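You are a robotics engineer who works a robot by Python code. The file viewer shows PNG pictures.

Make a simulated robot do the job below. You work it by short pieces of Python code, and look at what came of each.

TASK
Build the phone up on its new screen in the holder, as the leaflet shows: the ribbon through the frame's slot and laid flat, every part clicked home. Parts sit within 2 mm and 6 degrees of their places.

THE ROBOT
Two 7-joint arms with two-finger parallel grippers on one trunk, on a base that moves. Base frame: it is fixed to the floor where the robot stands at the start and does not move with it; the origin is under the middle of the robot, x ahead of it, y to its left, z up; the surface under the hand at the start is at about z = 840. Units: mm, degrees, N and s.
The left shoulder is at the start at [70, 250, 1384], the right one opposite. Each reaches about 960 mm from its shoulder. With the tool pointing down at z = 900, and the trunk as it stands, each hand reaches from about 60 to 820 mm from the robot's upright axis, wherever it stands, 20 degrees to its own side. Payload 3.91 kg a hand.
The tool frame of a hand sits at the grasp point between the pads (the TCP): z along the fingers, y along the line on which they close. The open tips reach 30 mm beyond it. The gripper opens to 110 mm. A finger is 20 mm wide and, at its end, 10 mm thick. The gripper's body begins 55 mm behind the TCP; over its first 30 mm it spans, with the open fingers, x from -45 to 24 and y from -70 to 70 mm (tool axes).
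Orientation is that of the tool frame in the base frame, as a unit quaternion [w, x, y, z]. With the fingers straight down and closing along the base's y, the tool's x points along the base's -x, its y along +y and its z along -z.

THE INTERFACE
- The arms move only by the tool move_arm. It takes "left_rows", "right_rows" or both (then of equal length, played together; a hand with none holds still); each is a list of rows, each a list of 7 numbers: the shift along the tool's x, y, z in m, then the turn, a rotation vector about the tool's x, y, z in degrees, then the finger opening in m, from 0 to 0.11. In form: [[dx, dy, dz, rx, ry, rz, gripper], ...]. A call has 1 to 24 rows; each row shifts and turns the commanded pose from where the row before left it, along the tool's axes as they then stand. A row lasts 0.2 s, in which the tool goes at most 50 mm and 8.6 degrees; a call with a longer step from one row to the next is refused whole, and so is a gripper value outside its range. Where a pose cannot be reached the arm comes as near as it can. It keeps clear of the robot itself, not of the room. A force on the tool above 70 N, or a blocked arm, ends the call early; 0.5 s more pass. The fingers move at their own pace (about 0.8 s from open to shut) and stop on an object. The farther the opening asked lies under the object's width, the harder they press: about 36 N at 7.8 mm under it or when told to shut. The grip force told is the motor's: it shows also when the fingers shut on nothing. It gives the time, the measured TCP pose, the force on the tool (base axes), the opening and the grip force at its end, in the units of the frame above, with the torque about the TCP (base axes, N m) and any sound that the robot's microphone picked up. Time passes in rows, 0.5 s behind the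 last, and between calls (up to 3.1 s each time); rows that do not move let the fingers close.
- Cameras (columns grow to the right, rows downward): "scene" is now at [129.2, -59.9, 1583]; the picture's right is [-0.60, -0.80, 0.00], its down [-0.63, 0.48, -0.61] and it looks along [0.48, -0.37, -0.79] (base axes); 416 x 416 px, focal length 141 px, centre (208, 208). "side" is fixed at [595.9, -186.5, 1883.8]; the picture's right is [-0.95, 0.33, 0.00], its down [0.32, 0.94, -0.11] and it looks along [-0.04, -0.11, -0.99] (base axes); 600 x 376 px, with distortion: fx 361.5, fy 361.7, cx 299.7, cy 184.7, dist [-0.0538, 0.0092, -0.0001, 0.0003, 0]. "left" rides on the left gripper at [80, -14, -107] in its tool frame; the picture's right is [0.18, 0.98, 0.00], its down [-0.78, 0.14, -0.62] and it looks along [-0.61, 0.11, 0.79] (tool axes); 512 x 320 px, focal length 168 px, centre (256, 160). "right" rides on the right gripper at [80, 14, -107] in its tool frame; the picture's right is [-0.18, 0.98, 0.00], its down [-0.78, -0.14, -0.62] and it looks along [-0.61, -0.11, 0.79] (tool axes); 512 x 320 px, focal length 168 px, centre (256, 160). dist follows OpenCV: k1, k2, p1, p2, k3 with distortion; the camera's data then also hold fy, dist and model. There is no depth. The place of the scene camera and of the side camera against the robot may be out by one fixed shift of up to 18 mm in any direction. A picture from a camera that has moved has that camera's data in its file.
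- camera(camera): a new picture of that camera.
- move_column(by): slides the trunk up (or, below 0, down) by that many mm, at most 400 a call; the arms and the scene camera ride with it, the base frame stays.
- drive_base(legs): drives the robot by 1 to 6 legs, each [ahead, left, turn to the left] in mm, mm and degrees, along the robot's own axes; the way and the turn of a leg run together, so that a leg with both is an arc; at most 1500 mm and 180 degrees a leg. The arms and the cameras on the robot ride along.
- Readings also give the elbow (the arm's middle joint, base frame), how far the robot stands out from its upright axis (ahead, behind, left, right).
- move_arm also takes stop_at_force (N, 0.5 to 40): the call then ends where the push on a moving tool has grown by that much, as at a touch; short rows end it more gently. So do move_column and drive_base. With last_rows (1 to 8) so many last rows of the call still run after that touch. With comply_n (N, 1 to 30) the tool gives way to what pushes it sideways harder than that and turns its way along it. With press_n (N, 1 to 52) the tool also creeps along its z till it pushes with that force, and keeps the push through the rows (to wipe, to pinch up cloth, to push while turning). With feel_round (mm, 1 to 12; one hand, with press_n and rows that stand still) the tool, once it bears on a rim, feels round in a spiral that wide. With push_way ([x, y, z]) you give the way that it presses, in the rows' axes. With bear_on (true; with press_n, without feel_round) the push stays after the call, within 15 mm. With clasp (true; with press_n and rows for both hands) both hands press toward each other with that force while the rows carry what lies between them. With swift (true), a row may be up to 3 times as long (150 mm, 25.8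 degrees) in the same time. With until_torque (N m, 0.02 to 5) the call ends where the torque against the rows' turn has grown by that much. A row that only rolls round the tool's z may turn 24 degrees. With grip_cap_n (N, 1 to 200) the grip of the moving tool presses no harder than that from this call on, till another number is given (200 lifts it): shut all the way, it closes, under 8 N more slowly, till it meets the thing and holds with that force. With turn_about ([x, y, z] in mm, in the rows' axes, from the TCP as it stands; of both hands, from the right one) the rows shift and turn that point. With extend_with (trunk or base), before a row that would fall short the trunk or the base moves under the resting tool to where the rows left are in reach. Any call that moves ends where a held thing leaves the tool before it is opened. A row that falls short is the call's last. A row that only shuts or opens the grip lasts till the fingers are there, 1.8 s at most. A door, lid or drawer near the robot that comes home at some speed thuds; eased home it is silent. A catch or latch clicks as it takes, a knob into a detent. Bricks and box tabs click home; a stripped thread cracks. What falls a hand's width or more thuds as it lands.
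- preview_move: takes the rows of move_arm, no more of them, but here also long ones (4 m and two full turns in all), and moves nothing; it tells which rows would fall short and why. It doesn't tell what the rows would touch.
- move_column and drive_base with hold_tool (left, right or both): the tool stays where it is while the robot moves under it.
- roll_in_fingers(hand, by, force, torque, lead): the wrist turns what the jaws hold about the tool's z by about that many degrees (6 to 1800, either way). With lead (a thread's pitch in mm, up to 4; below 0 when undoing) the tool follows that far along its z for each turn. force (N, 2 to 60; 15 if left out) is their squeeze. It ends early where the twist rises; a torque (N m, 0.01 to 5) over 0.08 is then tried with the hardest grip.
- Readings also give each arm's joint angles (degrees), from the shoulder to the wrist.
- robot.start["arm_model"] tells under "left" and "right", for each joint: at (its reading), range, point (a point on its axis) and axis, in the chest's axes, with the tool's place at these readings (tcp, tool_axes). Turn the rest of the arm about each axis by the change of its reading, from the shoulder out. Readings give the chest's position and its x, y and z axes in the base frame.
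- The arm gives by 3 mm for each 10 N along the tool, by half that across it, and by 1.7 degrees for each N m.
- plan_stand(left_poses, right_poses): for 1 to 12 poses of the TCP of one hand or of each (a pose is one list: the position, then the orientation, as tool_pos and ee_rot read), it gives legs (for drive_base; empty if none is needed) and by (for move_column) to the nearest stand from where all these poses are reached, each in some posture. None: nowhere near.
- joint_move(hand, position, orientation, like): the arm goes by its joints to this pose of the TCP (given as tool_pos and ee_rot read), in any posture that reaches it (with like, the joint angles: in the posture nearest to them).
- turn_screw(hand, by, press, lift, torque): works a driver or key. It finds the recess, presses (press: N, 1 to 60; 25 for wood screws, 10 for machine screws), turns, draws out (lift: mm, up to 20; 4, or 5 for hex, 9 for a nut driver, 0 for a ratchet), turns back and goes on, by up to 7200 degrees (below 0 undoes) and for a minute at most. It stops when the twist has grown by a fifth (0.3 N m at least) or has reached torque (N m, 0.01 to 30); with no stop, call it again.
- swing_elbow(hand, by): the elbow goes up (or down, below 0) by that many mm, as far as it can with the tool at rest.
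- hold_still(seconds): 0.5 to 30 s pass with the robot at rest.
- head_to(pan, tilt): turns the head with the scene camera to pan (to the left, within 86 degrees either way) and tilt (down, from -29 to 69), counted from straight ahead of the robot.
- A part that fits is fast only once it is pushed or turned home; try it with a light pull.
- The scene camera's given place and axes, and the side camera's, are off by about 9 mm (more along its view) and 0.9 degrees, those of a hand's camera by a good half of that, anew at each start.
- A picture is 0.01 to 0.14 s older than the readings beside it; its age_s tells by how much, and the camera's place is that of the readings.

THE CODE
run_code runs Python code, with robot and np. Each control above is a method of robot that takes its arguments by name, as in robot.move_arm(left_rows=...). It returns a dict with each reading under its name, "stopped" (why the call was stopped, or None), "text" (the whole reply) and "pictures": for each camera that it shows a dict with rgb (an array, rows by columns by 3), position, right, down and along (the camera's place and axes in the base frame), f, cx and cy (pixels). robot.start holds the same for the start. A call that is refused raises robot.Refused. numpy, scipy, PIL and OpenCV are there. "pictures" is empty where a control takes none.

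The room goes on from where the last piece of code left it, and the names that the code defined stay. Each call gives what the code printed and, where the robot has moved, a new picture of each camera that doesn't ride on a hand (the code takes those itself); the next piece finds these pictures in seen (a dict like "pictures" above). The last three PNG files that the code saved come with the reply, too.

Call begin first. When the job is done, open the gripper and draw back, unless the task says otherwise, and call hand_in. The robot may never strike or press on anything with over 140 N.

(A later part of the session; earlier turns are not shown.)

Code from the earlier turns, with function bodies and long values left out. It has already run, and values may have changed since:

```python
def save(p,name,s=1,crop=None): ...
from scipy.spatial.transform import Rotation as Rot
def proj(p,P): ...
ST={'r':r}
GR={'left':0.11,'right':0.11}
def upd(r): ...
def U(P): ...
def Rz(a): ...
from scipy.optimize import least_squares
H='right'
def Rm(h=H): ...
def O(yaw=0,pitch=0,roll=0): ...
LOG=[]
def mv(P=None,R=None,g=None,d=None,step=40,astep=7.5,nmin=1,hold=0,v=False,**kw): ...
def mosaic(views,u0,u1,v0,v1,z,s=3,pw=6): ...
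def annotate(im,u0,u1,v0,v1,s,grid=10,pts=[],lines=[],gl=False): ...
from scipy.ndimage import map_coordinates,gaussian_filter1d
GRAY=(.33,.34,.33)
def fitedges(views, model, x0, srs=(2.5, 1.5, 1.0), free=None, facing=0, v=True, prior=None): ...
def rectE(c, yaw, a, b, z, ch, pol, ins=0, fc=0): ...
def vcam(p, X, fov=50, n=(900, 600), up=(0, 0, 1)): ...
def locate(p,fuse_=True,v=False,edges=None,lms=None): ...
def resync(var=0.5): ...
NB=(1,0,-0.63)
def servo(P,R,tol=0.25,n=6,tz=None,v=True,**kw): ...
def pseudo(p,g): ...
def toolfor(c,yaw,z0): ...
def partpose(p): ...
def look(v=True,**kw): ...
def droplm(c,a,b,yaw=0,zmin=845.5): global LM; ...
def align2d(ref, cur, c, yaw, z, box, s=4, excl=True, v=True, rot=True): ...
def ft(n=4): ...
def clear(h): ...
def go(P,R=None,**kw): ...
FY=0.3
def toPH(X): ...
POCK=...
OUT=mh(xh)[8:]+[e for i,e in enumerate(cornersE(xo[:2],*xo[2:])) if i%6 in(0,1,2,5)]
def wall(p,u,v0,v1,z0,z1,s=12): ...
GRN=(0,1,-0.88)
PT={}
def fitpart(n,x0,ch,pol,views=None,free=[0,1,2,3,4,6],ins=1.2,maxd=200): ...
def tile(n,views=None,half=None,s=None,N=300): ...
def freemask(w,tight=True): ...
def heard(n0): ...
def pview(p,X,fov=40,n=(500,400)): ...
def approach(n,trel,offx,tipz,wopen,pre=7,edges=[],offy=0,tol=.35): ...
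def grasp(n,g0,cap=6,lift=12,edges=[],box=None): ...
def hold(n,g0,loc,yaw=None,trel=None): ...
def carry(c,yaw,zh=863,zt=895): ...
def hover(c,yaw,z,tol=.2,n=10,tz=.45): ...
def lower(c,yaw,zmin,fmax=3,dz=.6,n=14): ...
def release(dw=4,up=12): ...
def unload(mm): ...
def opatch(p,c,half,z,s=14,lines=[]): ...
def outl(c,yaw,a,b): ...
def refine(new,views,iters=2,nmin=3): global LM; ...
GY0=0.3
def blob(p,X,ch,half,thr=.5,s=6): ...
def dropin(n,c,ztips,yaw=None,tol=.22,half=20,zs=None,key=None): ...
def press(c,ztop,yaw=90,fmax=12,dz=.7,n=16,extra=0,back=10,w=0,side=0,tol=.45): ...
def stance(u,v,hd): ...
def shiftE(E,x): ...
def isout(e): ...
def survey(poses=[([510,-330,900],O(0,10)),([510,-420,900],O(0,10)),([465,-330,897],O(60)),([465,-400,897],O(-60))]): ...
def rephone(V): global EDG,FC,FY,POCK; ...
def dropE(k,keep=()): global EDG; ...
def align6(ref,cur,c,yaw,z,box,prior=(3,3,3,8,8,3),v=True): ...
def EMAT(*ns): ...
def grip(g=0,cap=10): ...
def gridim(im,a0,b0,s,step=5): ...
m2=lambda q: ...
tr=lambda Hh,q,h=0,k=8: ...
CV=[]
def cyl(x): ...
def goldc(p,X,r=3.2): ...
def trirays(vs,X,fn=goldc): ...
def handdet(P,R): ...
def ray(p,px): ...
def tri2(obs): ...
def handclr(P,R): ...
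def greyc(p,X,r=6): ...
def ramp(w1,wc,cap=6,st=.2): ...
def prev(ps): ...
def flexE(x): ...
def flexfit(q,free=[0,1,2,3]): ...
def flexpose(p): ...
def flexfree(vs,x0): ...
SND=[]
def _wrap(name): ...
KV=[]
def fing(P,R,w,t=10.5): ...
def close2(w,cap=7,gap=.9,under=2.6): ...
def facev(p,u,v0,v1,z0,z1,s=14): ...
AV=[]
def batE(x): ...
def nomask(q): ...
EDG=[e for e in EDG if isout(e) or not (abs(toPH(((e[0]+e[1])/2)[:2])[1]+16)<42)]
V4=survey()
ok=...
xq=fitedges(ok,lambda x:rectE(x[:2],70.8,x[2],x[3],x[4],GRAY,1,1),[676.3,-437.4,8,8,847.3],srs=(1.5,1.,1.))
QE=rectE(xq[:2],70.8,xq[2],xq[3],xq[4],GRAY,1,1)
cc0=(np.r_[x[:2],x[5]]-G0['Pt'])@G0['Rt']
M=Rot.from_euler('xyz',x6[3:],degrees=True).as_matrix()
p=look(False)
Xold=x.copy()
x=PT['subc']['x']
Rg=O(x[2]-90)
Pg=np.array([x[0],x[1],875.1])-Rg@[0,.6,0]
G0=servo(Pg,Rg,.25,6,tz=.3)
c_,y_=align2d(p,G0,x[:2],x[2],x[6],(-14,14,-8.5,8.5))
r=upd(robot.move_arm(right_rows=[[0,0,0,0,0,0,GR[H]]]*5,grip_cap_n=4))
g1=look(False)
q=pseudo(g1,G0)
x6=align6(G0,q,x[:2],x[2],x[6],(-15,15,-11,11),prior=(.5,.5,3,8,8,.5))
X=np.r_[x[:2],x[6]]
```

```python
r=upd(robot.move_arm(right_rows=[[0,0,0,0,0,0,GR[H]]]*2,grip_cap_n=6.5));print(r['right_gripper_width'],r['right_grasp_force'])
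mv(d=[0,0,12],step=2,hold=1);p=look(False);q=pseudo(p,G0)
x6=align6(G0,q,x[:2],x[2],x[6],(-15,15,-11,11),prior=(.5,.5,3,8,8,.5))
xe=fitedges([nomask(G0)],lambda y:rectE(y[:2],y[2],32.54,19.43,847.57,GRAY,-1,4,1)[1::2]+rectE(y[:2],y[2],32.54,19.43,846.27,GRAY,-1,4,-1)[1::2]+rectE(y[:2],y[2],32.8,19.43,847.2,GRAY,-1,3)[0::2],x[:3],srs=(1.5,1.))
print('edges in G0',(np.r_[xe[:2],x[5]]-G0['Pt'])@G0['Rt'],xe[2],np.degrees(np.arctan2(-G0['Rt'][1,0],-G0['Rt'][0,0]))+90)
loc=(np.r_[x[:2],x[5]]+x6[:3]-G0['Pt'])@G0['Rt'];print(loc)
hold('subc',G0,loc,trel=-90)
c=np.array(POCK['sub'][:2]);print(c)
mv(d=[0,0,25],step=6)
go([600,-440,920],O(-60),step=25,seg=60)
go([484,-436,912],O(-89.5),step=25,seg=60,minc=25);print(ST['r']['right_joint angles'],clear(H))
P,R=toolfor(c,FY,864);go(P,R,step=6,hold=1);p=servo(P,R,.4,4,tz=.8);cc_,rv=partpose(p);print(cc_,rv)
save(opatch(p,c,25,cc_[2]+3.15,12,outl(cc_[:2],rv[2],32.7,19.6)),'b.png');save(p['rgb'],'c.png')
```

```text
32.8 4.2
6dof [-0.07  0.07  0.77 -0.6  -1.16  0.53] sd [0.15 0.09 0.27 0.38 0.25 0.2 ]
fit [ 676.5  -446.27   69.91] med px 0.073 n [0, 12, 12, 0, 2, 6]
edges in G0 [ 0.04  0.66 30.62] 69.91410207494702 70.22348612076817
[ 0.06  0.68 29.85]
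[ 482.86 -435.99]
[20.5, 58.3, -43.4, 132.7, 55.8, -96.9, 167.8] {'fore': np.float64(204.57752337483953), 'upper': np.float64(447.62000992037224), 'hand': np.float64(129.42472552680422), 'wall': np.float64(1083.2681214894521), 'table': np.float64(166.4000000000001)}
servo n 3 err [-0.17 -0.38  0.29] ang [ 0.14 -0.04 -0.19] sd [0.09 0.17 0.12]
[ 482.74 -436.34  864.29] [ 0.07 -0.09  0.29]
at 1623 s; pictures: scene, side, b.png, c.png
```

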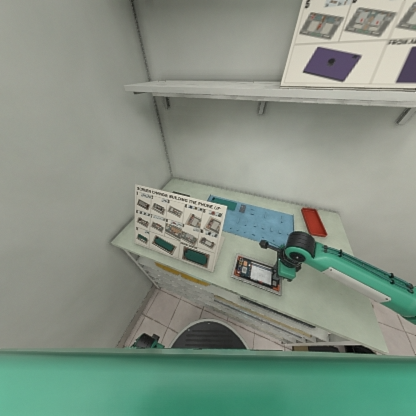

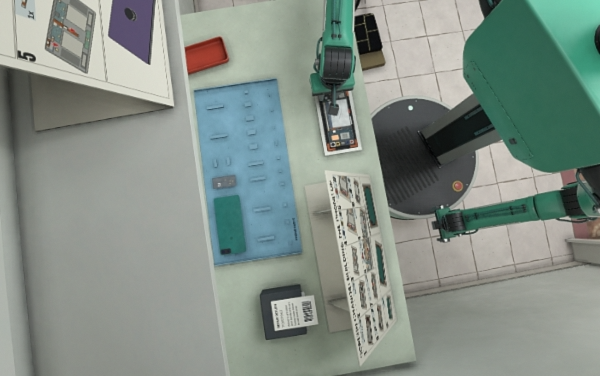

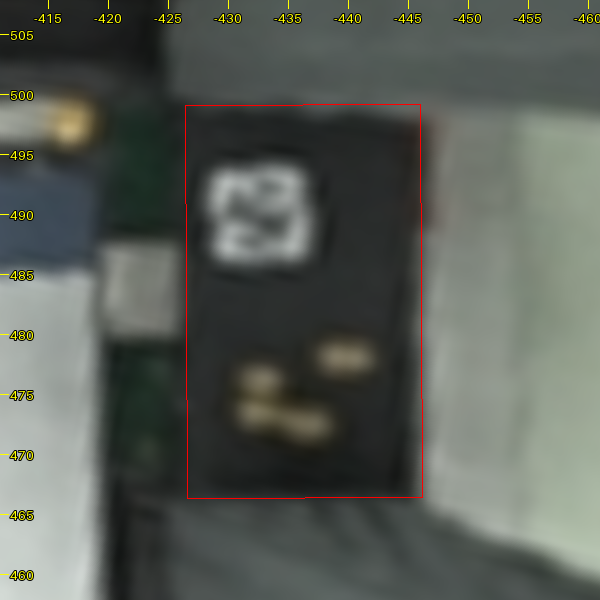

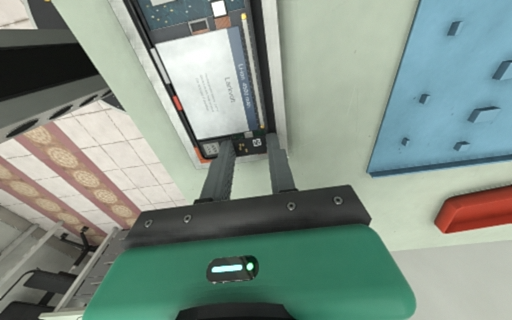

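```python
xb=fitedges(V4,lambda y:rectE(y[:2],y[2],y[3],y[4],y[5],GRAY,1,3,1)[1::2]+rectE(y[:2],y[2],y[3],y[4],y[5],GRAY,1,3)[0:1],[458.2,-383.1,FY,53,79.5,860.2],srs=(1.5,1.),free=[0,1,2,4])
BATE=rectE(xb[:2],xb[2],xb[3],xb[4],xb[5],GRAY,1,3,1)[1::2]+rectE(xb[:2],xb[2],xb[3],xb[4],xb[5],GRAY,1,3)[0:1]
xu=fitedges(V4,lambda y:rectE(y[:2],FY,y[2],y[3],y[4],GRAY,1,1),[482.9,-428.2,7.96,6.92,857.7],srs=(1.5,1.))
xl_=fitedges(V4,lambda y:rectE(y[:2],FY,y[2],y[3],y[4],GRAY,1,1),[482.2,-332.5,7.96,6.92,857.7],srs=(1.5,1.))
CONE=rectE(xl_[:2],FY,*xl_[2:],GRAY,1,1)
xgb=fitedges(V4,lambda y:rectE(y[:2],FY,y[2],y[3],855.7,GRN,1,2),[482.9,-436,32.8,19.9],srs=(1.5,1.));print(toPH(xgb[:2]),toPH(POCK['sub'][:2]))
EDG0=list(EDG);EDG=EDG+BATE+CONE
print(len(EDG));p=look()
q=look(edges=OUT);q=look(edges=BATE+CONE+[e for e in OUT])
```

```text
fit [ 457.76 -382.84   -0.03   53.     79.62  860.2 ] med px 0.074 n [41, 74, 134]
fit [ 482.59 -428.41    8.54    6.86  856.99] med px 0.047 n [6, 6, 6, 9]
fit [ 481.85 -332.29    8.51    7.08  857.32] med px 0.11 n [6, 9, 6, 9]
fit [ 482.58 -435.88   32.6    20.04] med px 0.225 n [24, 30, 23, 38]
[ 16.75 -69.05] [ 17.03 -69.17]
27
loc [ 481.85 -436.57  894.04] d [-0.32 -0.55  0.02 -0.05 -0.06 -0.04] sd [0.07 0.06 0.11] lm 4 edges 10 med 0.14
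loc [ 481.87 -436.51  894.14] d [-0.28 -0.47  0.19 -0.05 -0.05 -0.04] sd [0.09 0.17 0.12] lm 4 edges 4 med 0.14
loc [ 481.85 -436.57  894.04] d [-0.31 -0.57  0.02 -0.05 -0.06 -0.04] sd [0.07 0.06 0.11] lm 4 edges 10 med 0.14
at 1623 s; pictures: none, as the robot has not moved
```

```python
c=np.array([482.7,-435.88])
p=dropin('subc',c,862.1,key='sub',half=25,tol=.2,zs=858.85);print(SND[-1])
go([490,-410,900],O(-30),g=0,hold=1);p2=look();go([520,-430,897],O(0,10),hold=1);p3=look()
qc=c+(Rz(FY)@[7.2,3.65,0])[:2]
xq2=fitedges([p,p2,p3],lambda x:rectE(x[:2],FY,7.79,7.95,x[2],GRAY,1,1),[qc[0],qc[1],858.9],srs=(2,1.,1.));print(xq2[:2]-qc)
save(np.hstack([opatch(a,c,25,858.85,12,outl(c,FY,32.7,19.6)) for a in(p2,p3)]),'c.png')
```

```text
servo n 1 err [ 0.12 -0.17 -0.05] ang [ 0.14 -0.04 -0.19] sd [0.07 0.06 0.1 ]
part [ 482.87 -436.03  862.2 ] [ 0.03 -0.09  0.3 ]
loc [ 482.22 -436.64  903.8 ] d [ 0.03 -0.6   0.17 -0.03 -0.03 -0.  ] sd [0.08 0.08 0.12] lm 4 edges 12 med 0.13
[]
(1557.3, 'move_arm', 'heard: snap')
loc [ 490.13 -410.46  900.11] d [-0.33 -0.33  0.09  0.09 -0.03  0.  ] sd [0.07 0.07 0.09] lm 0 edges 17 med 0.23
loc [ 520.7  -429.74  896.88] d [ 0.66 -0.57  0.2  -0.01  0.05 -0.05] sd [0.09 0.06 0.11] lm 1 edges 16 med 0.17
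fit [ 489.2  -431.2   860.26] med px 0.052 n [4, 4, 4, 4]
[-0.67  0.97]
at 1632 s; pictures: scene, side, b.png, c.png
```

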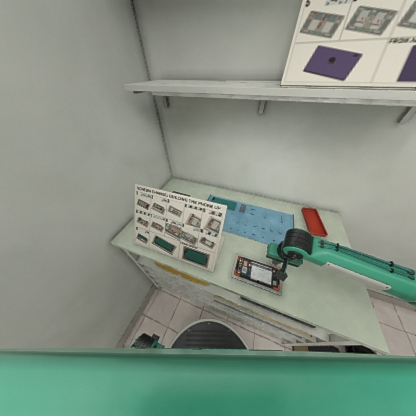

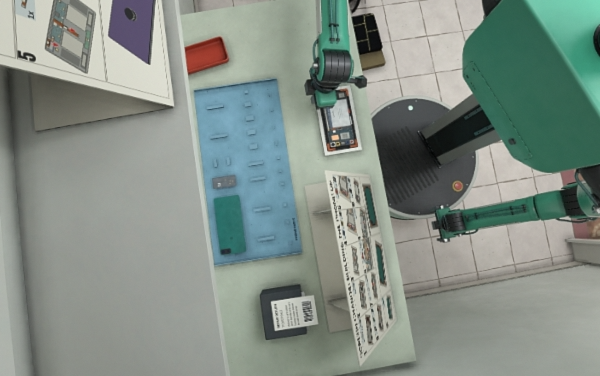

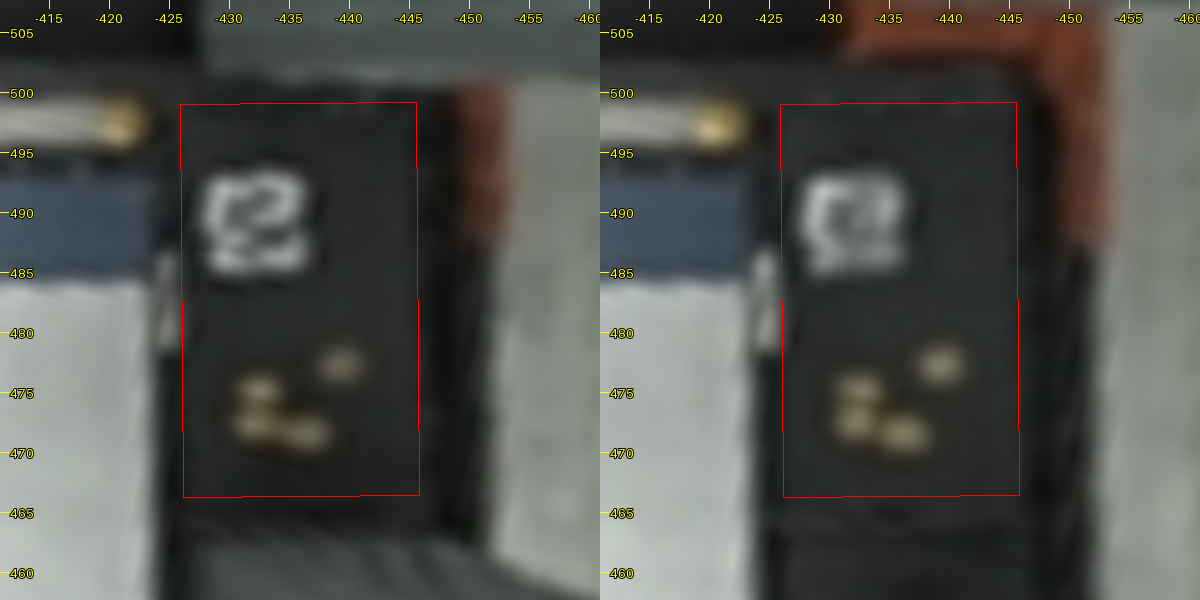

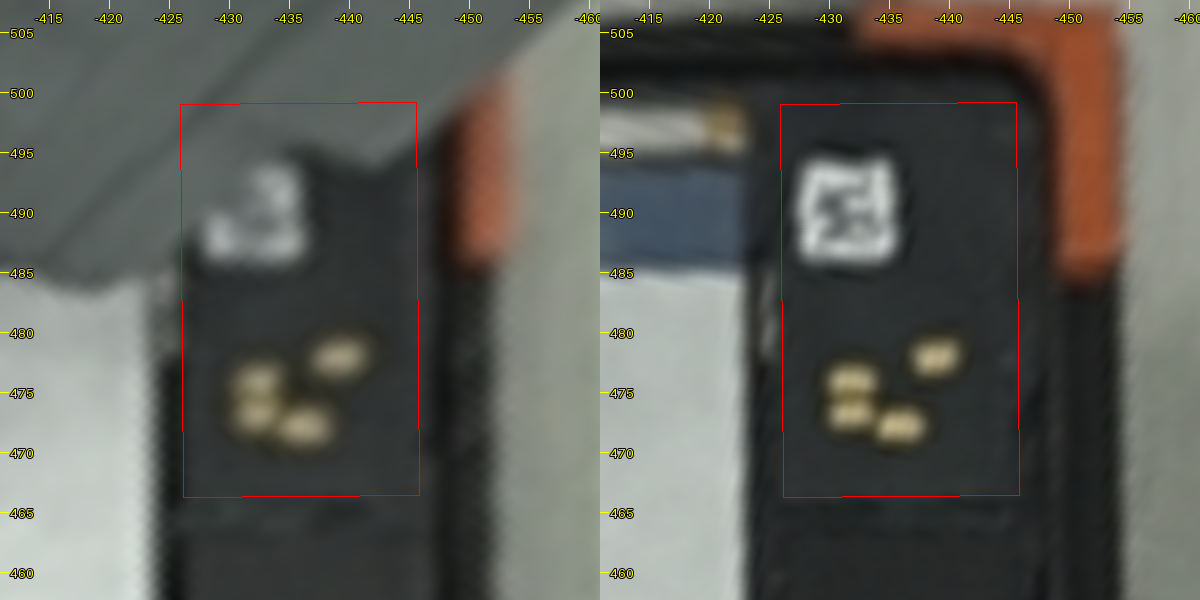

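```python
UV=[p,p2,p3]
for P,o in [([480,-385,897],O(75)),([500,-400,897],O(90))]:
    go(P,o,hold=1,seg=90);UV.append(look(False))
ref=KV[3]
def pose6(ref,c0,yaw0,z0,views,x0,box,free=range(6)):
    aa,bb=np.meshgrid(np.arange(box[0],box[1]+1e-6,.4),np.arange(box[2],box[3]+1e-6,.4));L_=np.c_[aa.ravel(),bb.ravel(),np.zeros(aa.size)]
    def samp(p,X):
        uv=proj(p,X);return np.stack([map_coordinates(p['rgb'][...,k].astype(np.float32),[uv[:,1]-.5,uv[:,0]-.5],order=1) for k in range(3)],1)
    I0=samp(ref,np.r_[c0,z0]+L_@Rz(yaw0).T)
    W_=lambda x:x[:3]+L_@(Rz(x[5])@Rot.from_euler('xy',x[3:5],degrees=True).as_matrix()).T
    x0=np.array(x0,float);oks=[];free=list(free)
    for p in views:
        m=freemask(p['w']);u=proj(p,W_(x0));ok=(u>2).all(1)&(u[:,0]<510)&(u[:,1]<318);u2=np.clip(u.astype(int),0,[511,319]);oks.append(ok&(m[u2[:,1],u2[:,0]]>0))
    def f(y):
        x=x0.copy();x[free]=y;o=[]
        for p,ok in zip(views,oks):
            if ok.sum()<200: continue
            I=samp(p,W_(x)[ok]).ravel();A=np.c_[I,np.ones(len(I))];o.append((A@np.linalg.lstsq(A,I0[ok].ravel(),rcond=None)[0]-I0[ok].ravel())/40)
        return np.r_[np.concatenate(o),(y-x0[free])*.05]
    st=np.array([.1,.1,.2,.5,.5,.3])[free]
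    s=least_squares(f,x0[free],jac=lambda y:np.stack([(f(y+d)-f(y-d))/(2*d.sum()) for d in np.diag(st)],1))
    x=x0.copy();x[free]=s.x;print('pose',x,'sd',np.sqrt(np.diag(np.linalg.inv(s.jac.T@s.jac))));return x
xx=pose6(ref,Xold[:2],Xold[2],847.57,ok[:6],[*Xold[:2],847.57,0,0,Xold[2]],(-14,14,-8.5,8.5))
xx=pose6(ref,Xold[:2],Xold[2],847.57,UV,[*c,859.5,0,0,FY],(-14,14,-8.5,8.5));print(xx[:2]-c)
save(np.hstack([np.clip(opatch(a,c,25,xx[2],12,outl(xx[:2],xx[5],32.7,19.6)).astype(float)*2,0,255).astype(np.uint8) for a in UV[-2:]]),'c.png')
```

```text
pose [ 676.56 -445.24  847.58    0.64   -0.34   71.31] sd [0.02 0.01 0.03 0.21 0.16 0.1 ]
pose [ 482.12 -434.94  860.11    1.76   -0.26    1.93] sd [0.01 0.01 0.03 0.33 0.15 0.07]
[-0.58  0.94]
at 1637 s; pictures: scene, side, c.png
```

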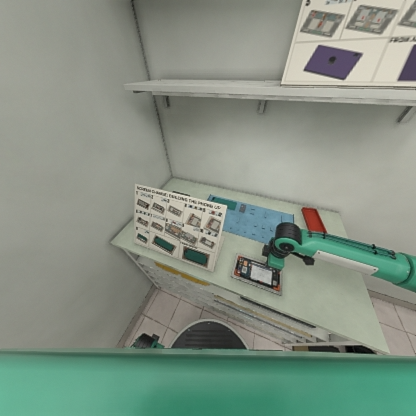

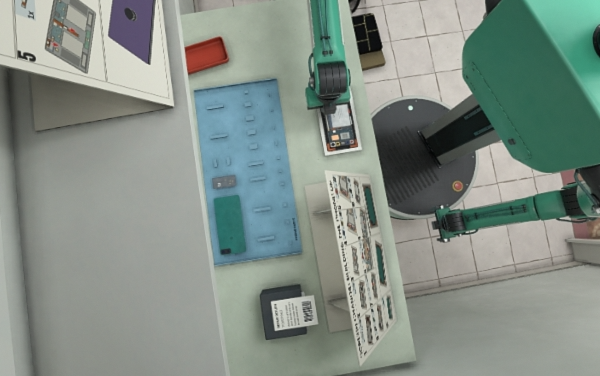

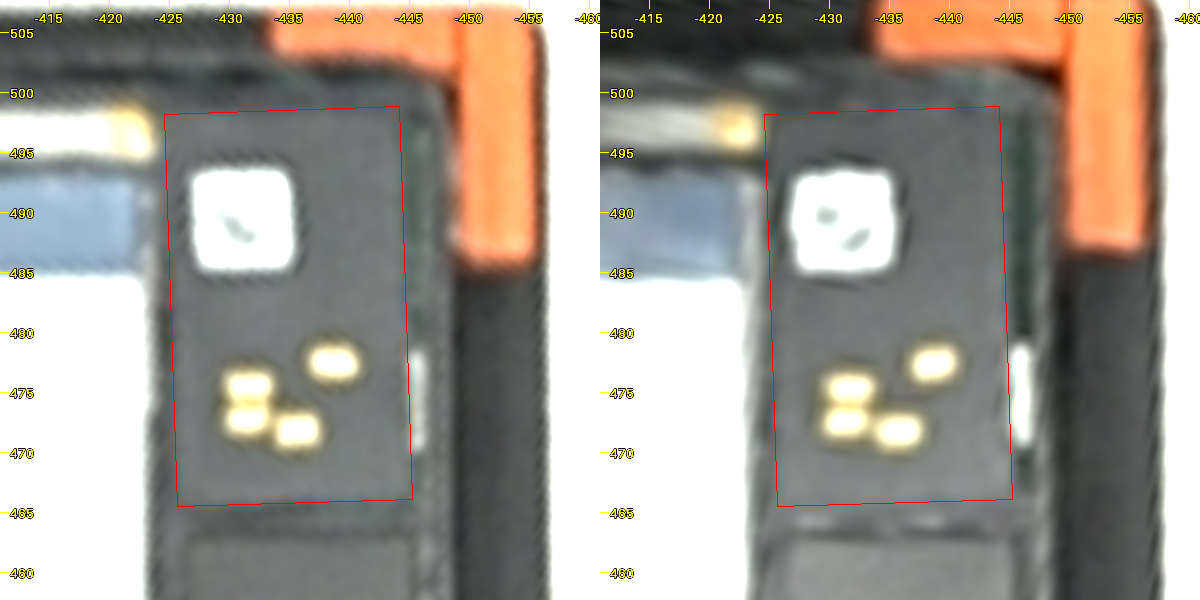

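```python
R=O(FY+90);P=np.array([482.1,-434.4,893.5])-R@[0,GY0,0]
go(P+[0,0,3],R,g=0);mv(P,R,hold=1,step=2);p=servo(P,R,.35,4,tz=1)
n0=len(SND)
mv([P[0],P[1],891.0],step=1,stop_at_force=3)
def zstep(dz,dx=0,dy=0,g=0):
    d=Rm().T@np.array([dx,dy,-dz])/1000
    r=upd(robot.move_arm(right_rows=[[*d,0,0,0,g]]+[[0]*6+[g]]*3));LOG.append(r['text']);F=U(r['right_mean force']);p=look(False)
    print('  tip',p['Pt']-[P[0],P[1],30],'F',F);return F,p
for i in range(6):
    F,p=zstep(.35)
    if F[2]>.6 or len(SND)>n0: break
if len(SND)==n0:
    for i in range(3):
        F,p=zstep(.1,.25,-.5)
        if len(SND)>n0: break
print(SND[n0:])
```

```text
servo n 4 err [ 0.55 -0.01 -0.15] ang [0.06 0.25 0.06] sd [0.08 0.17 0.15]
  tip [  0.07  -0.28 860.58] F [ 0.12 -0.15  0.07]
  tip [  0.09  -0.27 860.57] F [0.06 0.32 0.37]
  tip [  0.09  -0.26 860.58] F [ 0.09 -0.21  0.21]
  tip [  0.07  -0.31 860.57] F [ 0.02 -0.1   0.75]
  tip [  0.24  -1.06 859.67] F [-0.29  0.02  0.31]
  tip [  0.25  -1.6  859.75] F [ 0.18  0.   -0.09]
  tip [  0.33  -2.25 859.8 ] F [-0.18  0.3  -0.04]
[]
at 1648 s; pictures: scene, side
```

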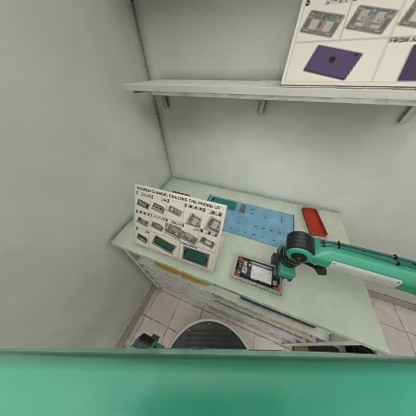

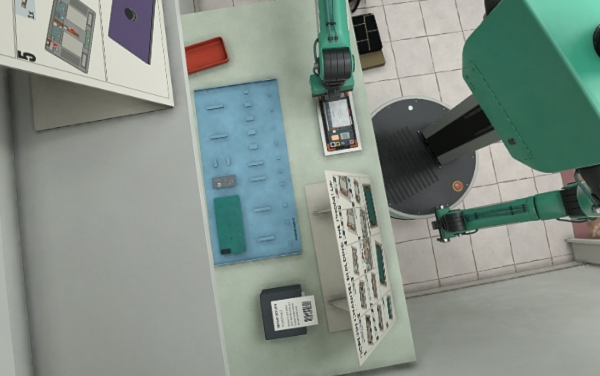

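```python
mv(d=[0,0,9],step=3)
UV=[]
for P_,o in [([500,-400,897],O(90)),([480,-385,897],O(75)),([520,-430,897],O(0,10))]:
    go(P_,o,hold=1,seg=90);UV.append(look(False))
xx=pose6(ref,Xold[:2],Xold[2],847.57,UV,[*c,859.3,0,0,FY],(-14,14,-8.5,8.5));print(xx[:2]-c)
save(np.hstack([np.clip(opatch(a,c,25,xx[2],12,outl(xx[:2],xx[5],32.7,19.6)).astype(float)*2,0,255).astype(np.uint8) for a in UV[:2]]),'c.png')
```

```text
pose [ 482.36 -435.98  859.43   -2.83   -0.37    0.52] sd [0.01 0.01 0.04 0.42 0.19 0.08]
[-0.34 -0.1 ]
at 1654 s; pictures: scene, side, c.png
```

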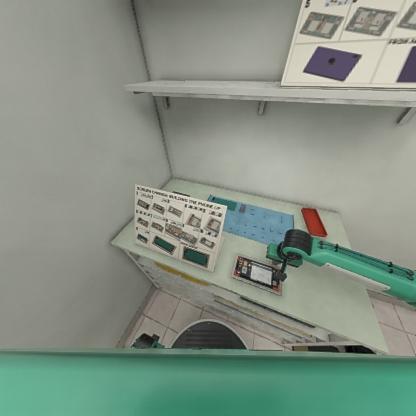

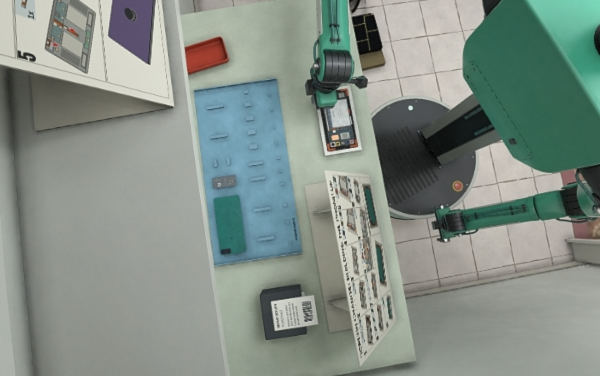

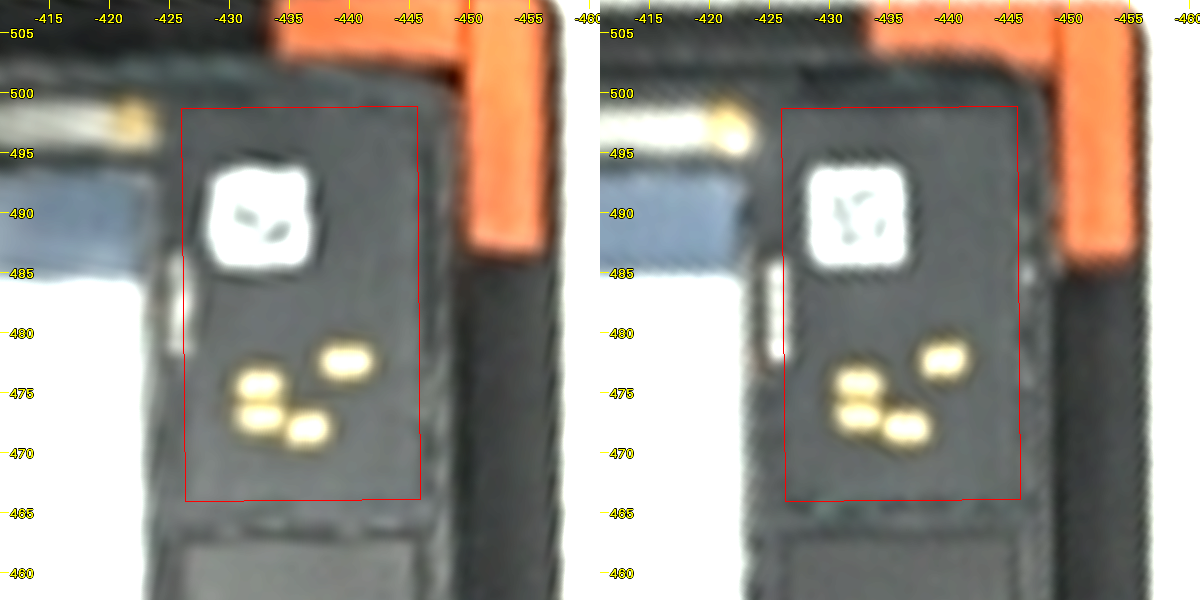

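```python
R=O(FY+90);P=np.array([482.4,-435.6,893.5])-R@[0,GY0,0]
go(P+[0,0,3],R,g=0,seg=90);mv(P,R,hold=1,step=2);p=servo(P,R,.35,4,tz=1)
n0=len(SND)
mv([P[0],P[1],890.9],step=1,stop_at_force=3)
for i in range(6):
    F,p=zstep(.35)
    if F[2]>.6 or len(SND)>n0: break
if len(SND)==n0:
    for i in range(2):
        F,p=zstep(.15,.1,.35)
        if len(SND)>n0: break
for i in range(8):
    if len(SND)>n0 or F[2]>6: break
    F,p=zstep(.5)
print(SND[n0:])
```

```text
servo n 1 err [ 0.16 -0.14  0.29] ang [-0.1   0.23  0.06] sd [0.09 0.17 0.18]
  tip [ -0.45  -0.03 859.9 ] F [ 0.16  0.36 -0.03]
  tip [ -0.41  -0.01 859.83] F [0.22 0.49 0.12]
  tip [ -0.41  -0.   859.8 ] F [ 0.08 -0.01 -0.04]
SOUND 1665.0 heard: snap
  tip [ -0.45   0.33 859.75] F [ 0.41 -0.47  2.07]
[(1665.0, 'move_arm', 'heard: snap')]
at 1665 s; pictures: scene, side
```

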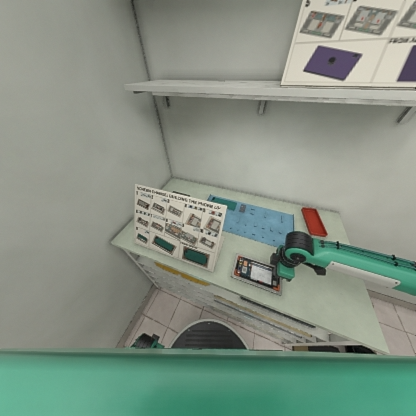

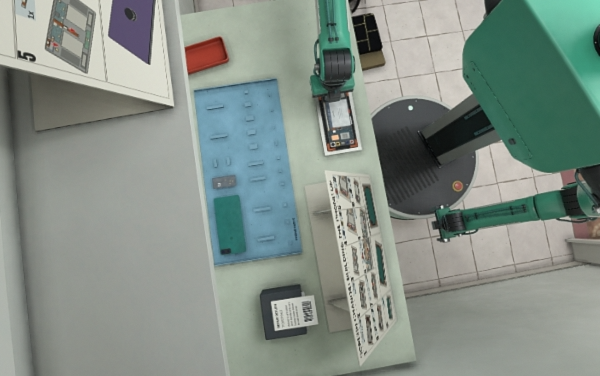

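```python
r=upd(robot.move_arm(right_rows=[[0,0,-.0015,0,0,0,0],[0,0,-.009,0,0,0,0],[0]*7]));resync()
UV=[]
for P_,o in [([500,-400,897],O(90)),([480,-385,897],O(75)),([520,-430,897],O(0,10))]:
    go(P_,o,hold=1,seg=90);UV.append(look(False))
xx=pose6(ref,Xold[:2],Xold[2],847.57,UV,[*c,859.3,0,0,FY],(-14,14,-8.5,8.5));print(xx[:2]-c,SND[-2:])
save(np.hstack([np.clip(opatch(a,c,25,xx[2],12,outl(xx[:2],xx[5],32.7,19.6)).astype(float)*2,0,255).astype(np.uint8) for a in UV[:2]]),'c.png')
```

```text
pose [ 482.23 -435.9   859.76   -3.21   -0.79    0.56] sd [0.01 0.01 0.04 0.41 0.19 0.08]
[-0.47 -0.02] [(1557.3, 'move_arm', 'heard: snap'), (1665.0, 'move_arm', 'heard: snap')]
at 1672 s; pictures: scene, side, c.png
```

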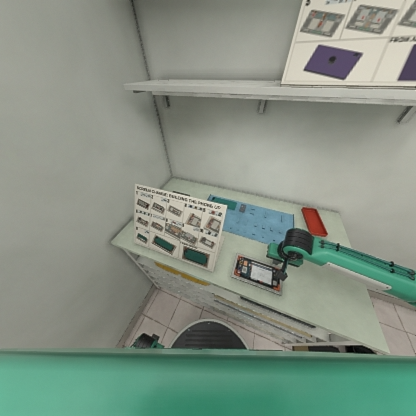

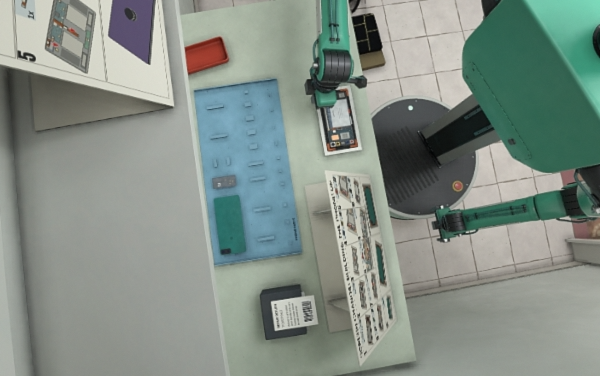

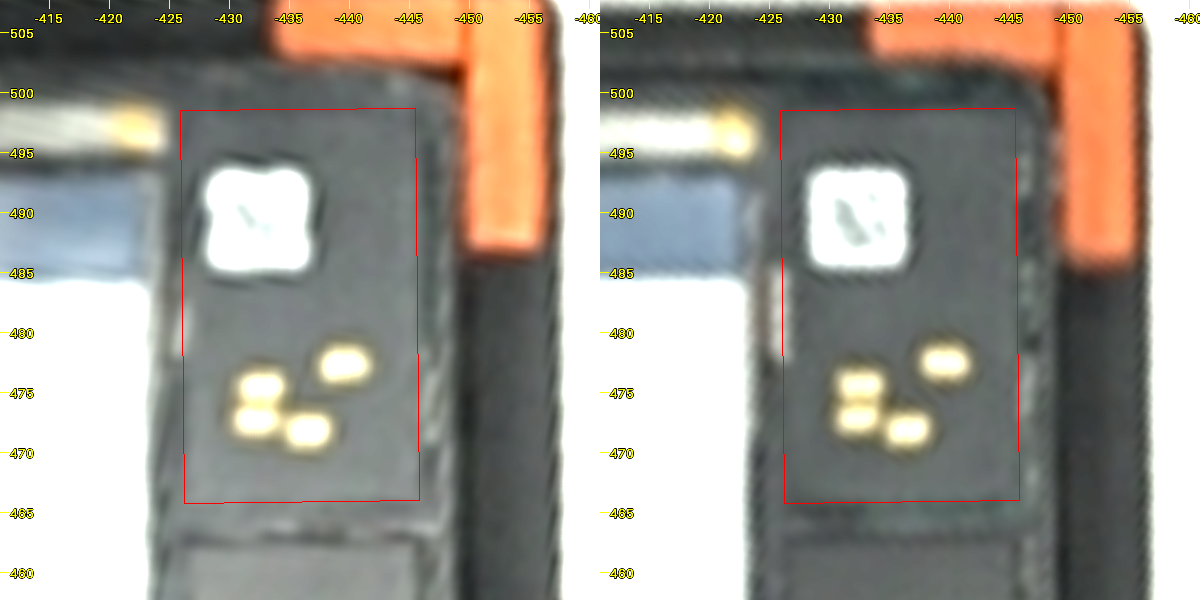

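```python
for P_,o in [([495,-470,897],O(-60)),([505,-440,895],O(-30)),([470,-385,895],O(110)),([530,-400,895],O(45))]:
    go(P_,o,hold=1,seg=90);UV.append(look(False))
def pose6m(refs,c0,yaw0,z0,views,x0,box):
    out=[pose6(r_,c0,yaw0,z0,views,x0,box) for r_ in refs];print('mean',np.mean(out,0));return np.mean(out,0)
refs=[ok[0],ok[1],ok[3],ok[5]]
xx=pose6m(refs,Xold[:2],Xold[2],847.57,UV,[*c,859.5,0,0,FY],(-14,14,-8.5,8.5))
print([q['sd'].round(2) for q in UV])
```

```text
pose [ 482.16 -435.91  859.66   -0.98   -0.24    0.65] sd [0.01 0.01 0.02 0.3  0.14 0.05]
pose [ 482.15 -435.93  859.71   -1.09    0.03   -0.04] sd [0.01 0.01 0.02 0.27 0.12 0.05]
pose [ 482.22 -435.88  859.72   -1.88   -0.14    0.51] sd [0.01 0.01 0.02 0.3  0.14 0.05]
pose [ 482.18 -435.94  859.71   -0.86   -0.25    0.22] sd [0.01 0.01 0.02 0.26 0.12 0.04]
mean [ 482.18 -435.91  859.7    -1.2    -0.15    0.34]
[array([0.07, 0.11, 0.11]), array([0.06, 0.09, 0.11]), array([0.09, 0.06, 0.11]), array([0.07, 0.09, 0.12]), array([0.07, 0.06, 0.1 ]), array([0.07, 0.11, 0.13]), array([0.06, 0.06, 0.1 ])]
at 1686 s; pictures: scene, side
```

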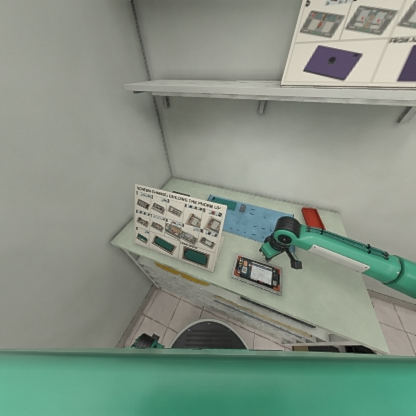

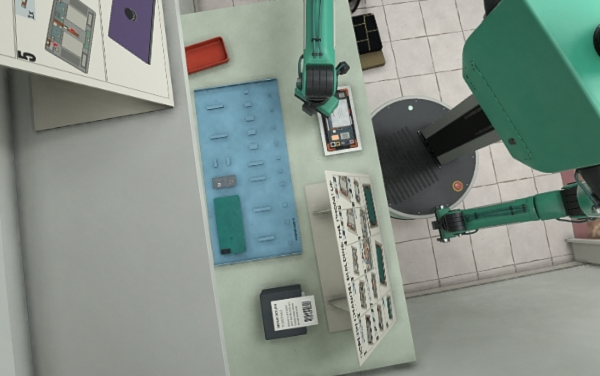

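```python
go([560,-390,920],O(20),g=38)
go([780,-290,915],O(0),seg=80)
MC=[]
for P_,o in [([830,-260,897],O(0,10)),([850,-236,895],O(0,15)),([815,-195,895],O(70)),([825,-170,897],O(90)),([815,-275,895],O(-60))]:
    go(P_,o,hold=1,seg=70,minc=20);MC.append(look());print({k:round(v) for k,v in clear(H).items()})
bx=(775,865,-275,-185)
save(np.array(annotate(mosaic(MC,*bx,852.5,9),*bx,9,10)),'a.png')
X=np.array([818.5,-236,852])
ims=[vcam(q,X,80,(400,300),up=(0,0,1))[0] for q in MC+[CV[2]]]
save(np.vstack([np.hstack(ims[:3]),np.hstack(ims[3:6])]),'b.png');print(PT['mainc'])
```

```text
loc [ 829.33 -259.69  898.94] d [-0.18  0.02  0.54 -0.    0.01 -0.01] sd [0.11 0.12 0.2 ] lm 8 edges 0 med 0.39
{'fore': 186, 'upper': 291, 'hand': 156, 'wall': 828, 'table': 186}
loc [ 850.4  -236.22  893.94] d [ 0.16 -0.11 -0.52 -0.01 -0.01  0.03] sd [0.11 0.1  0.17] lm 6 edges 0 med 0.16
{'fore': 174, 'upper': 267, 'hand': 163, 'wall': 802, 'table': 194}
loc [ 816.02 -194.49  894.64] d [-0.02  0.59 -0.41 -0.03 -0.01  0.01] sd [0.11 0.14 0.24] lm 10 edges 0 med 0.4
{'fore': 151, 'upper': 220, 'hand': 189, 'wall': 755, 'table': 217}
loc [ 824.01 -169.68  897.07] d [-0.87  0.27  0.11 -0.01  0.02  0.01] sd [0.12 0.13 0.26] lm 10 edges 0 med 0.33
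{'fore': 132, 'upper': 184, 'hand': 184, 'wall': 717, 'table': 234}
loc [ 813.35 -275.2   895.07] d [-0.97 -0.47  0.08 -0.    0.01  0.01] sd [0.16 0.21 0.57] lm 3 edges 0 med 0.33
{'fore': 200, 'upper': 287, 'hand': 196, 'wall': 823, 'table': 173}
{'x': array([ 818.32, -235.32,   -0.6 ,   67.19,   30.03,  852.  ,  854.47]), 'ch': (1, 0, -0.63), 'pol': 1}
at 1707 s; pictures: scene, side, a.png, b.png
```

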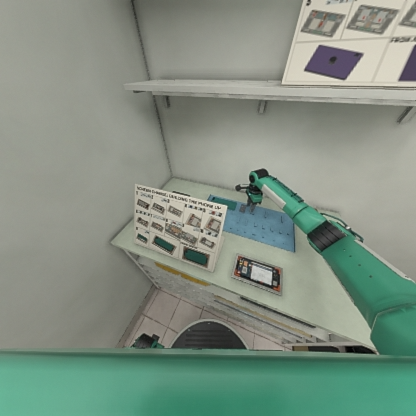

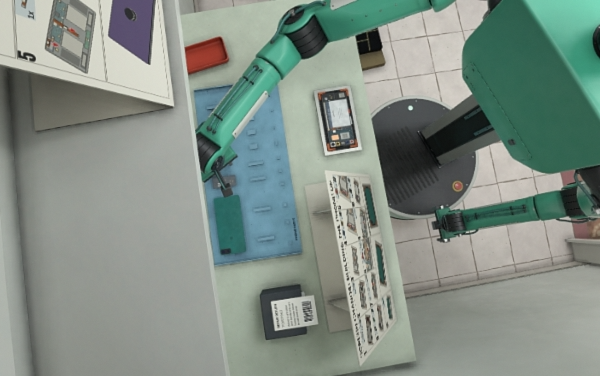

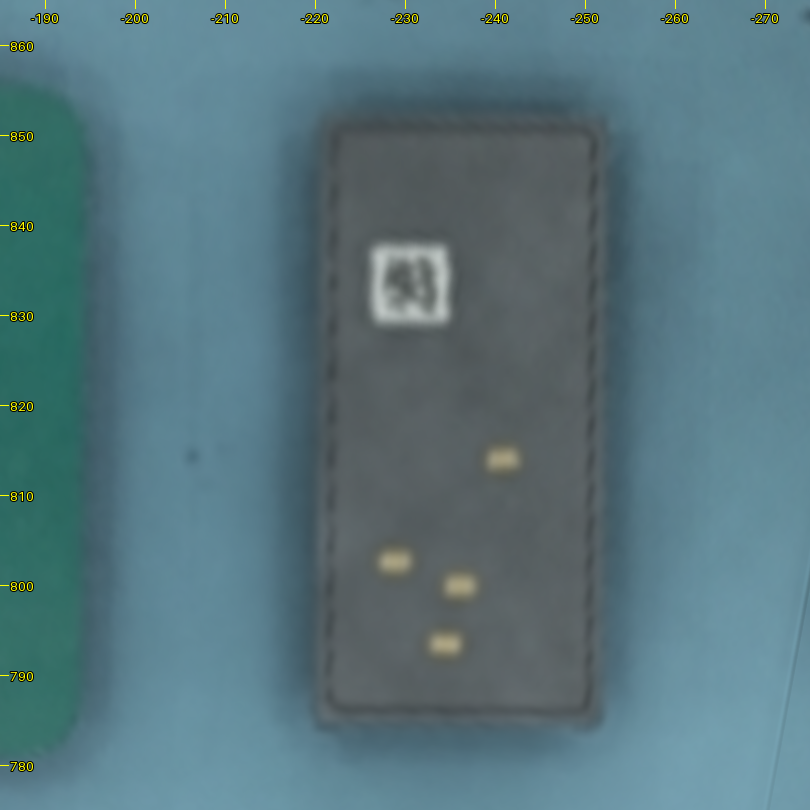

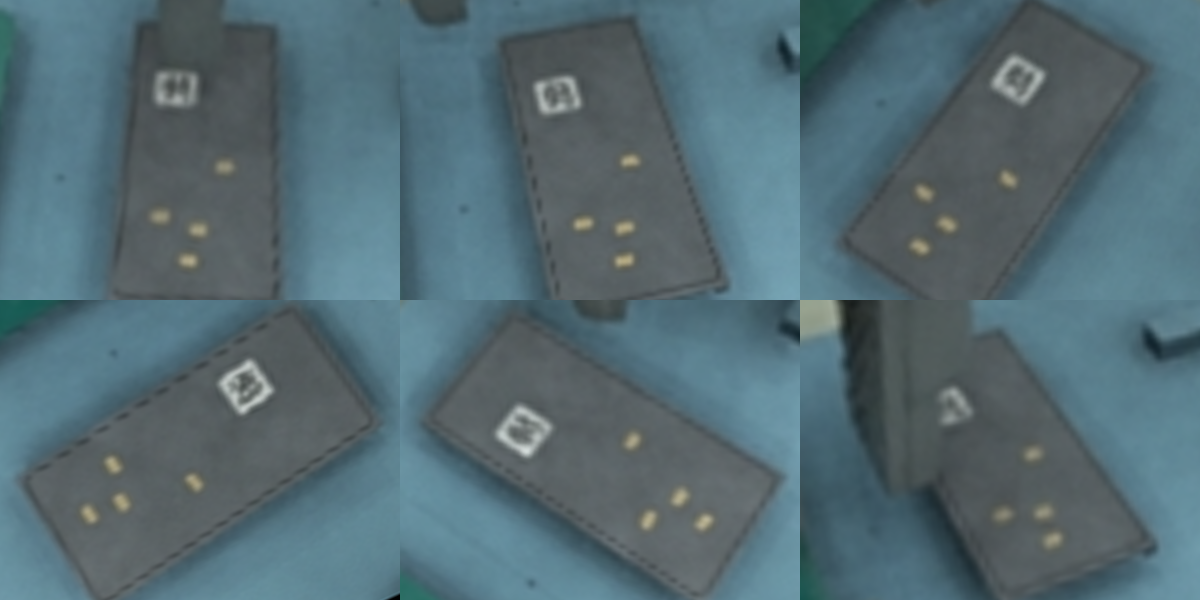

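```python
MVs=MC+[q for q in CV+AV if np.linalg.norm(q['position']-[818,-236,852])<215]
for it in range(3):
    xq=fitedges(MVs,lambda x:rectE(x[:2],-.6,x[2],x[3],x[4],GRAY,1,1),[833.5,-230.6,8,8,852.6],srs=(1.5,1.,1.))
    xm=fitedges(MVs,lambda x:rectE(x[:2],x[2],x[3],x[4],x[5],NB,1,4,1)+rectE(x[:2],x[2],x[3],x[4],x[6],NB,1,4,-1),[818.5,-236,-.6,67.5,31.5,xq[4],xq[4]-1],srs=(1.5,1.,1.),free=[0,1,2,3,4],prior=[.01]*7)
    ME=rectE(xq[:2],-.6,xq[2],xq[3],xq[4],GRAY,1,1)+rectE(xm[:2],xm[2],xm[3],xm[4],xm[5],NB,1,4,1)+rectE(xm[:2],xm[2],xm[3],xm[4],xm[6],NB,1,4,-1)
    for q in MC: locate(q,False,edges=ME)
print([q['sd'].round(2) for q in MC],xq[:2]-xm[:2])
```

```text
fit [ 833.32 -230.7     8.97    8.73  853.05] med px 0.103 n [24, 22, 26, 25]
fit [ 818.51 -236.35   -0.48   68.06   32.26  853.05  852.05] med px 0.099 n [51, 206, 24, 139, 0, 71, 105, 150]
fit [ 833.53 -230.7     9.      8.74  852.78] med px 0.085 n [24, 22, 26, 25]
fit [ 818.71 -236.37   -0.48   68.25   32.3   852.78  851.78] med px 0.098 n [51, 206, 24, 139, 0, 71, 106, 150]
fit [ 833.71 -230.68    9.02    8.75  852.57] med px 0.092 n [24, 22, 26, 25]
fit [ 818.86 -236.38   -0.47   68.38   32.34  852.57  851.57] med px 0.098 n [51, 206, 24, 138, 0, 71, 106, 150]
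[array([0.1 , 0.08, 0.19]), array([0.1 , 0.06, 0.16]), array([0.09, 0.07, 0.16]), array([0.09, 0.07, 0.17]), array([0.09, 0.09, 0.22])] [14.85  5.69]
at 1707 s; pictures: none, as the robot has not moved
```

```python
PT['mainc']['x']=np.array([818.75,-236.37,-.48,68,31.8,851.4,852.7]);x=PT['mainc']['x']
go([818,-250,900],O(0),g=36.5,seg=70)
G0=approach('mainc',0,0,850.1,36.5,pre=8,offy=-.08,tol=.25,edges=ME)
print(G0['Pt'],G0['Praw'],ft(3),(np.r_[x[:2],x[5]]-G0['Pt'])@G0['Rt'])
GR[H]=.0288
r=upd(robot.move_arm(right_rows=[[0,0,0,0,0,0,GR[H]]]*6,grip_cap_n=4));print(r['right_gripper_width'],r['right_grasp_force'])
g1=look(False);q=pseudo(g1,G0)
x6=align6(G0,q,x[:2],x[2],x[6],(-33,25,-13,13),prior=(.5,.5,3,8,8,.5))
X=np.r_[x[:2],x[6]]
save(np.hstack([pview(a,X,85) for a in (G0,q)]),'a.png')
```

```text
servo n 3 err [ 0.11  0.13 -0.21] ang [-0.25  0.21  0.08] sd [0.08 0.06 0.13]
[ 818.85 -236.88  879.89] [ 818.98 -237.43  880.5 ] (array([-0.  ,  0.11,  0.1 ]), array([ 0.03,  0.02, -0.02])) [ 0.03  0.64 28.49]
32.0 4.5
6dof [ 0.42 -0.12 -0.66 -0.09 -0.72  0.21] sd [0.3  0.07 0.49 0.59 0.39 0.1 ]
at 1719 s; pictures: scene, side, a.png
```

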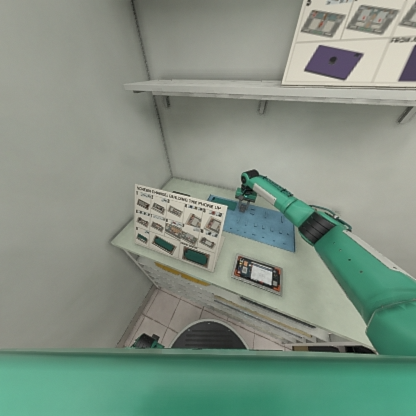

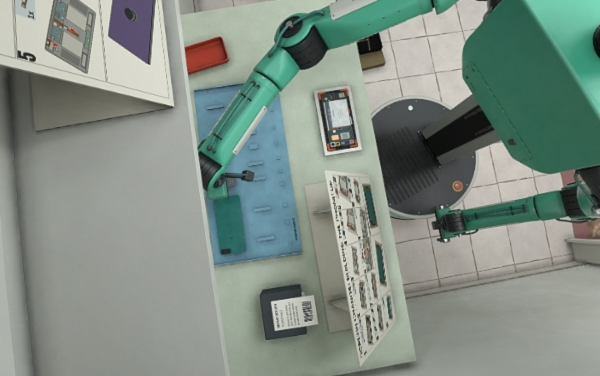

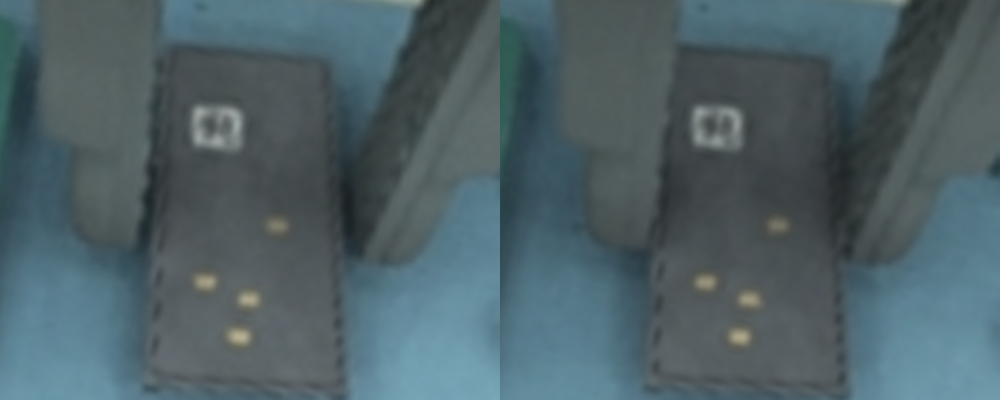

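```python
mv(d=[0,0,12],step=2,hold=1,v=True);p=look(False);q=pseudo(p,G0)
c_,y_=align2d(G0,q,x[:2],x[2],x[6],(-31,25,-13,13))
xe=fitedges([nomask(G0)],lambda y:rectE(y[:2],y[2],68.3,32.3,852.6,NB,1,4,1)+rectE(y[:2],y[2],68.3,32.3,851.6,NB,1,4,-1)+rectE(y[:2]+(Rz(y[2])@[14.85,5.69,0])[:2],y[2],9,8.75,852.6,GRAY,1,1),x[:3],srs=(1.5,1.))
loc=(np.r_[c_,x[5]]-G0['Pt'])@G0['Rt'];print(loc,y_)
hold('mainc',G0,loc,yaw=y_)
c=np.array(POCK['main'][:2]);print(c,FY)
xcu=fitedges(V4,lambda y:rectE(y[:2],FY,y[2],y[3],y[4],NB,1,2),[482.2,-314,21,14.5,857.2],srs=(1.5,1.));print('copper',toPH(xcu[:2]))
p=carry(c,FY,zh=866);cc_,rv=partpose(p);print(cc_,rv,p['sd'])
save(opatch(p,c,42,cc_[2]+1.3,8,outl(cc_[:2],rv[2],68,32)),'b.png')
q=pseudo(p,G0);c_,y_=align2d(G0,q,x[:2],x[2],x[6],(-31,25,-13,13))
```

```text
P [ 818.75 -236.73  892.25] F [-0.82  0.05 -0.1 ] w 32.0 gf 4.1
align shift [ 0.01 -0.02  0.13] rms 2.1 n 5965
fit [ 818.81 -236.31   -0.34] med px 0.094 n [0, 17, 0, 29, 0, 18, 12, 0, 3, 3, 3, 3]
[ 0.02  0.62 28.49] -0.3548639022401704
[ 464.83 -318.96] 0.464301489750497
fit [ 481.85 -313.77   20.55   14.26  857.44] med px 0.115 n [15, 24, 15, 24]
copper [17.01 53.06]
servo n 4 err [-0.57 -0.54 -0.25] ang [0.25 0.08 0.27] sd [0.14 0.08 0.13]
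[ 464.21 -319.37  865.75] [0.26 0.08 0.87] [0.14 0.08 0.13]
align shift [ 0.02 -0.04  0.13] rms 3.4 n 5965
at 1732 s; pictures: scene, side, b.png
```

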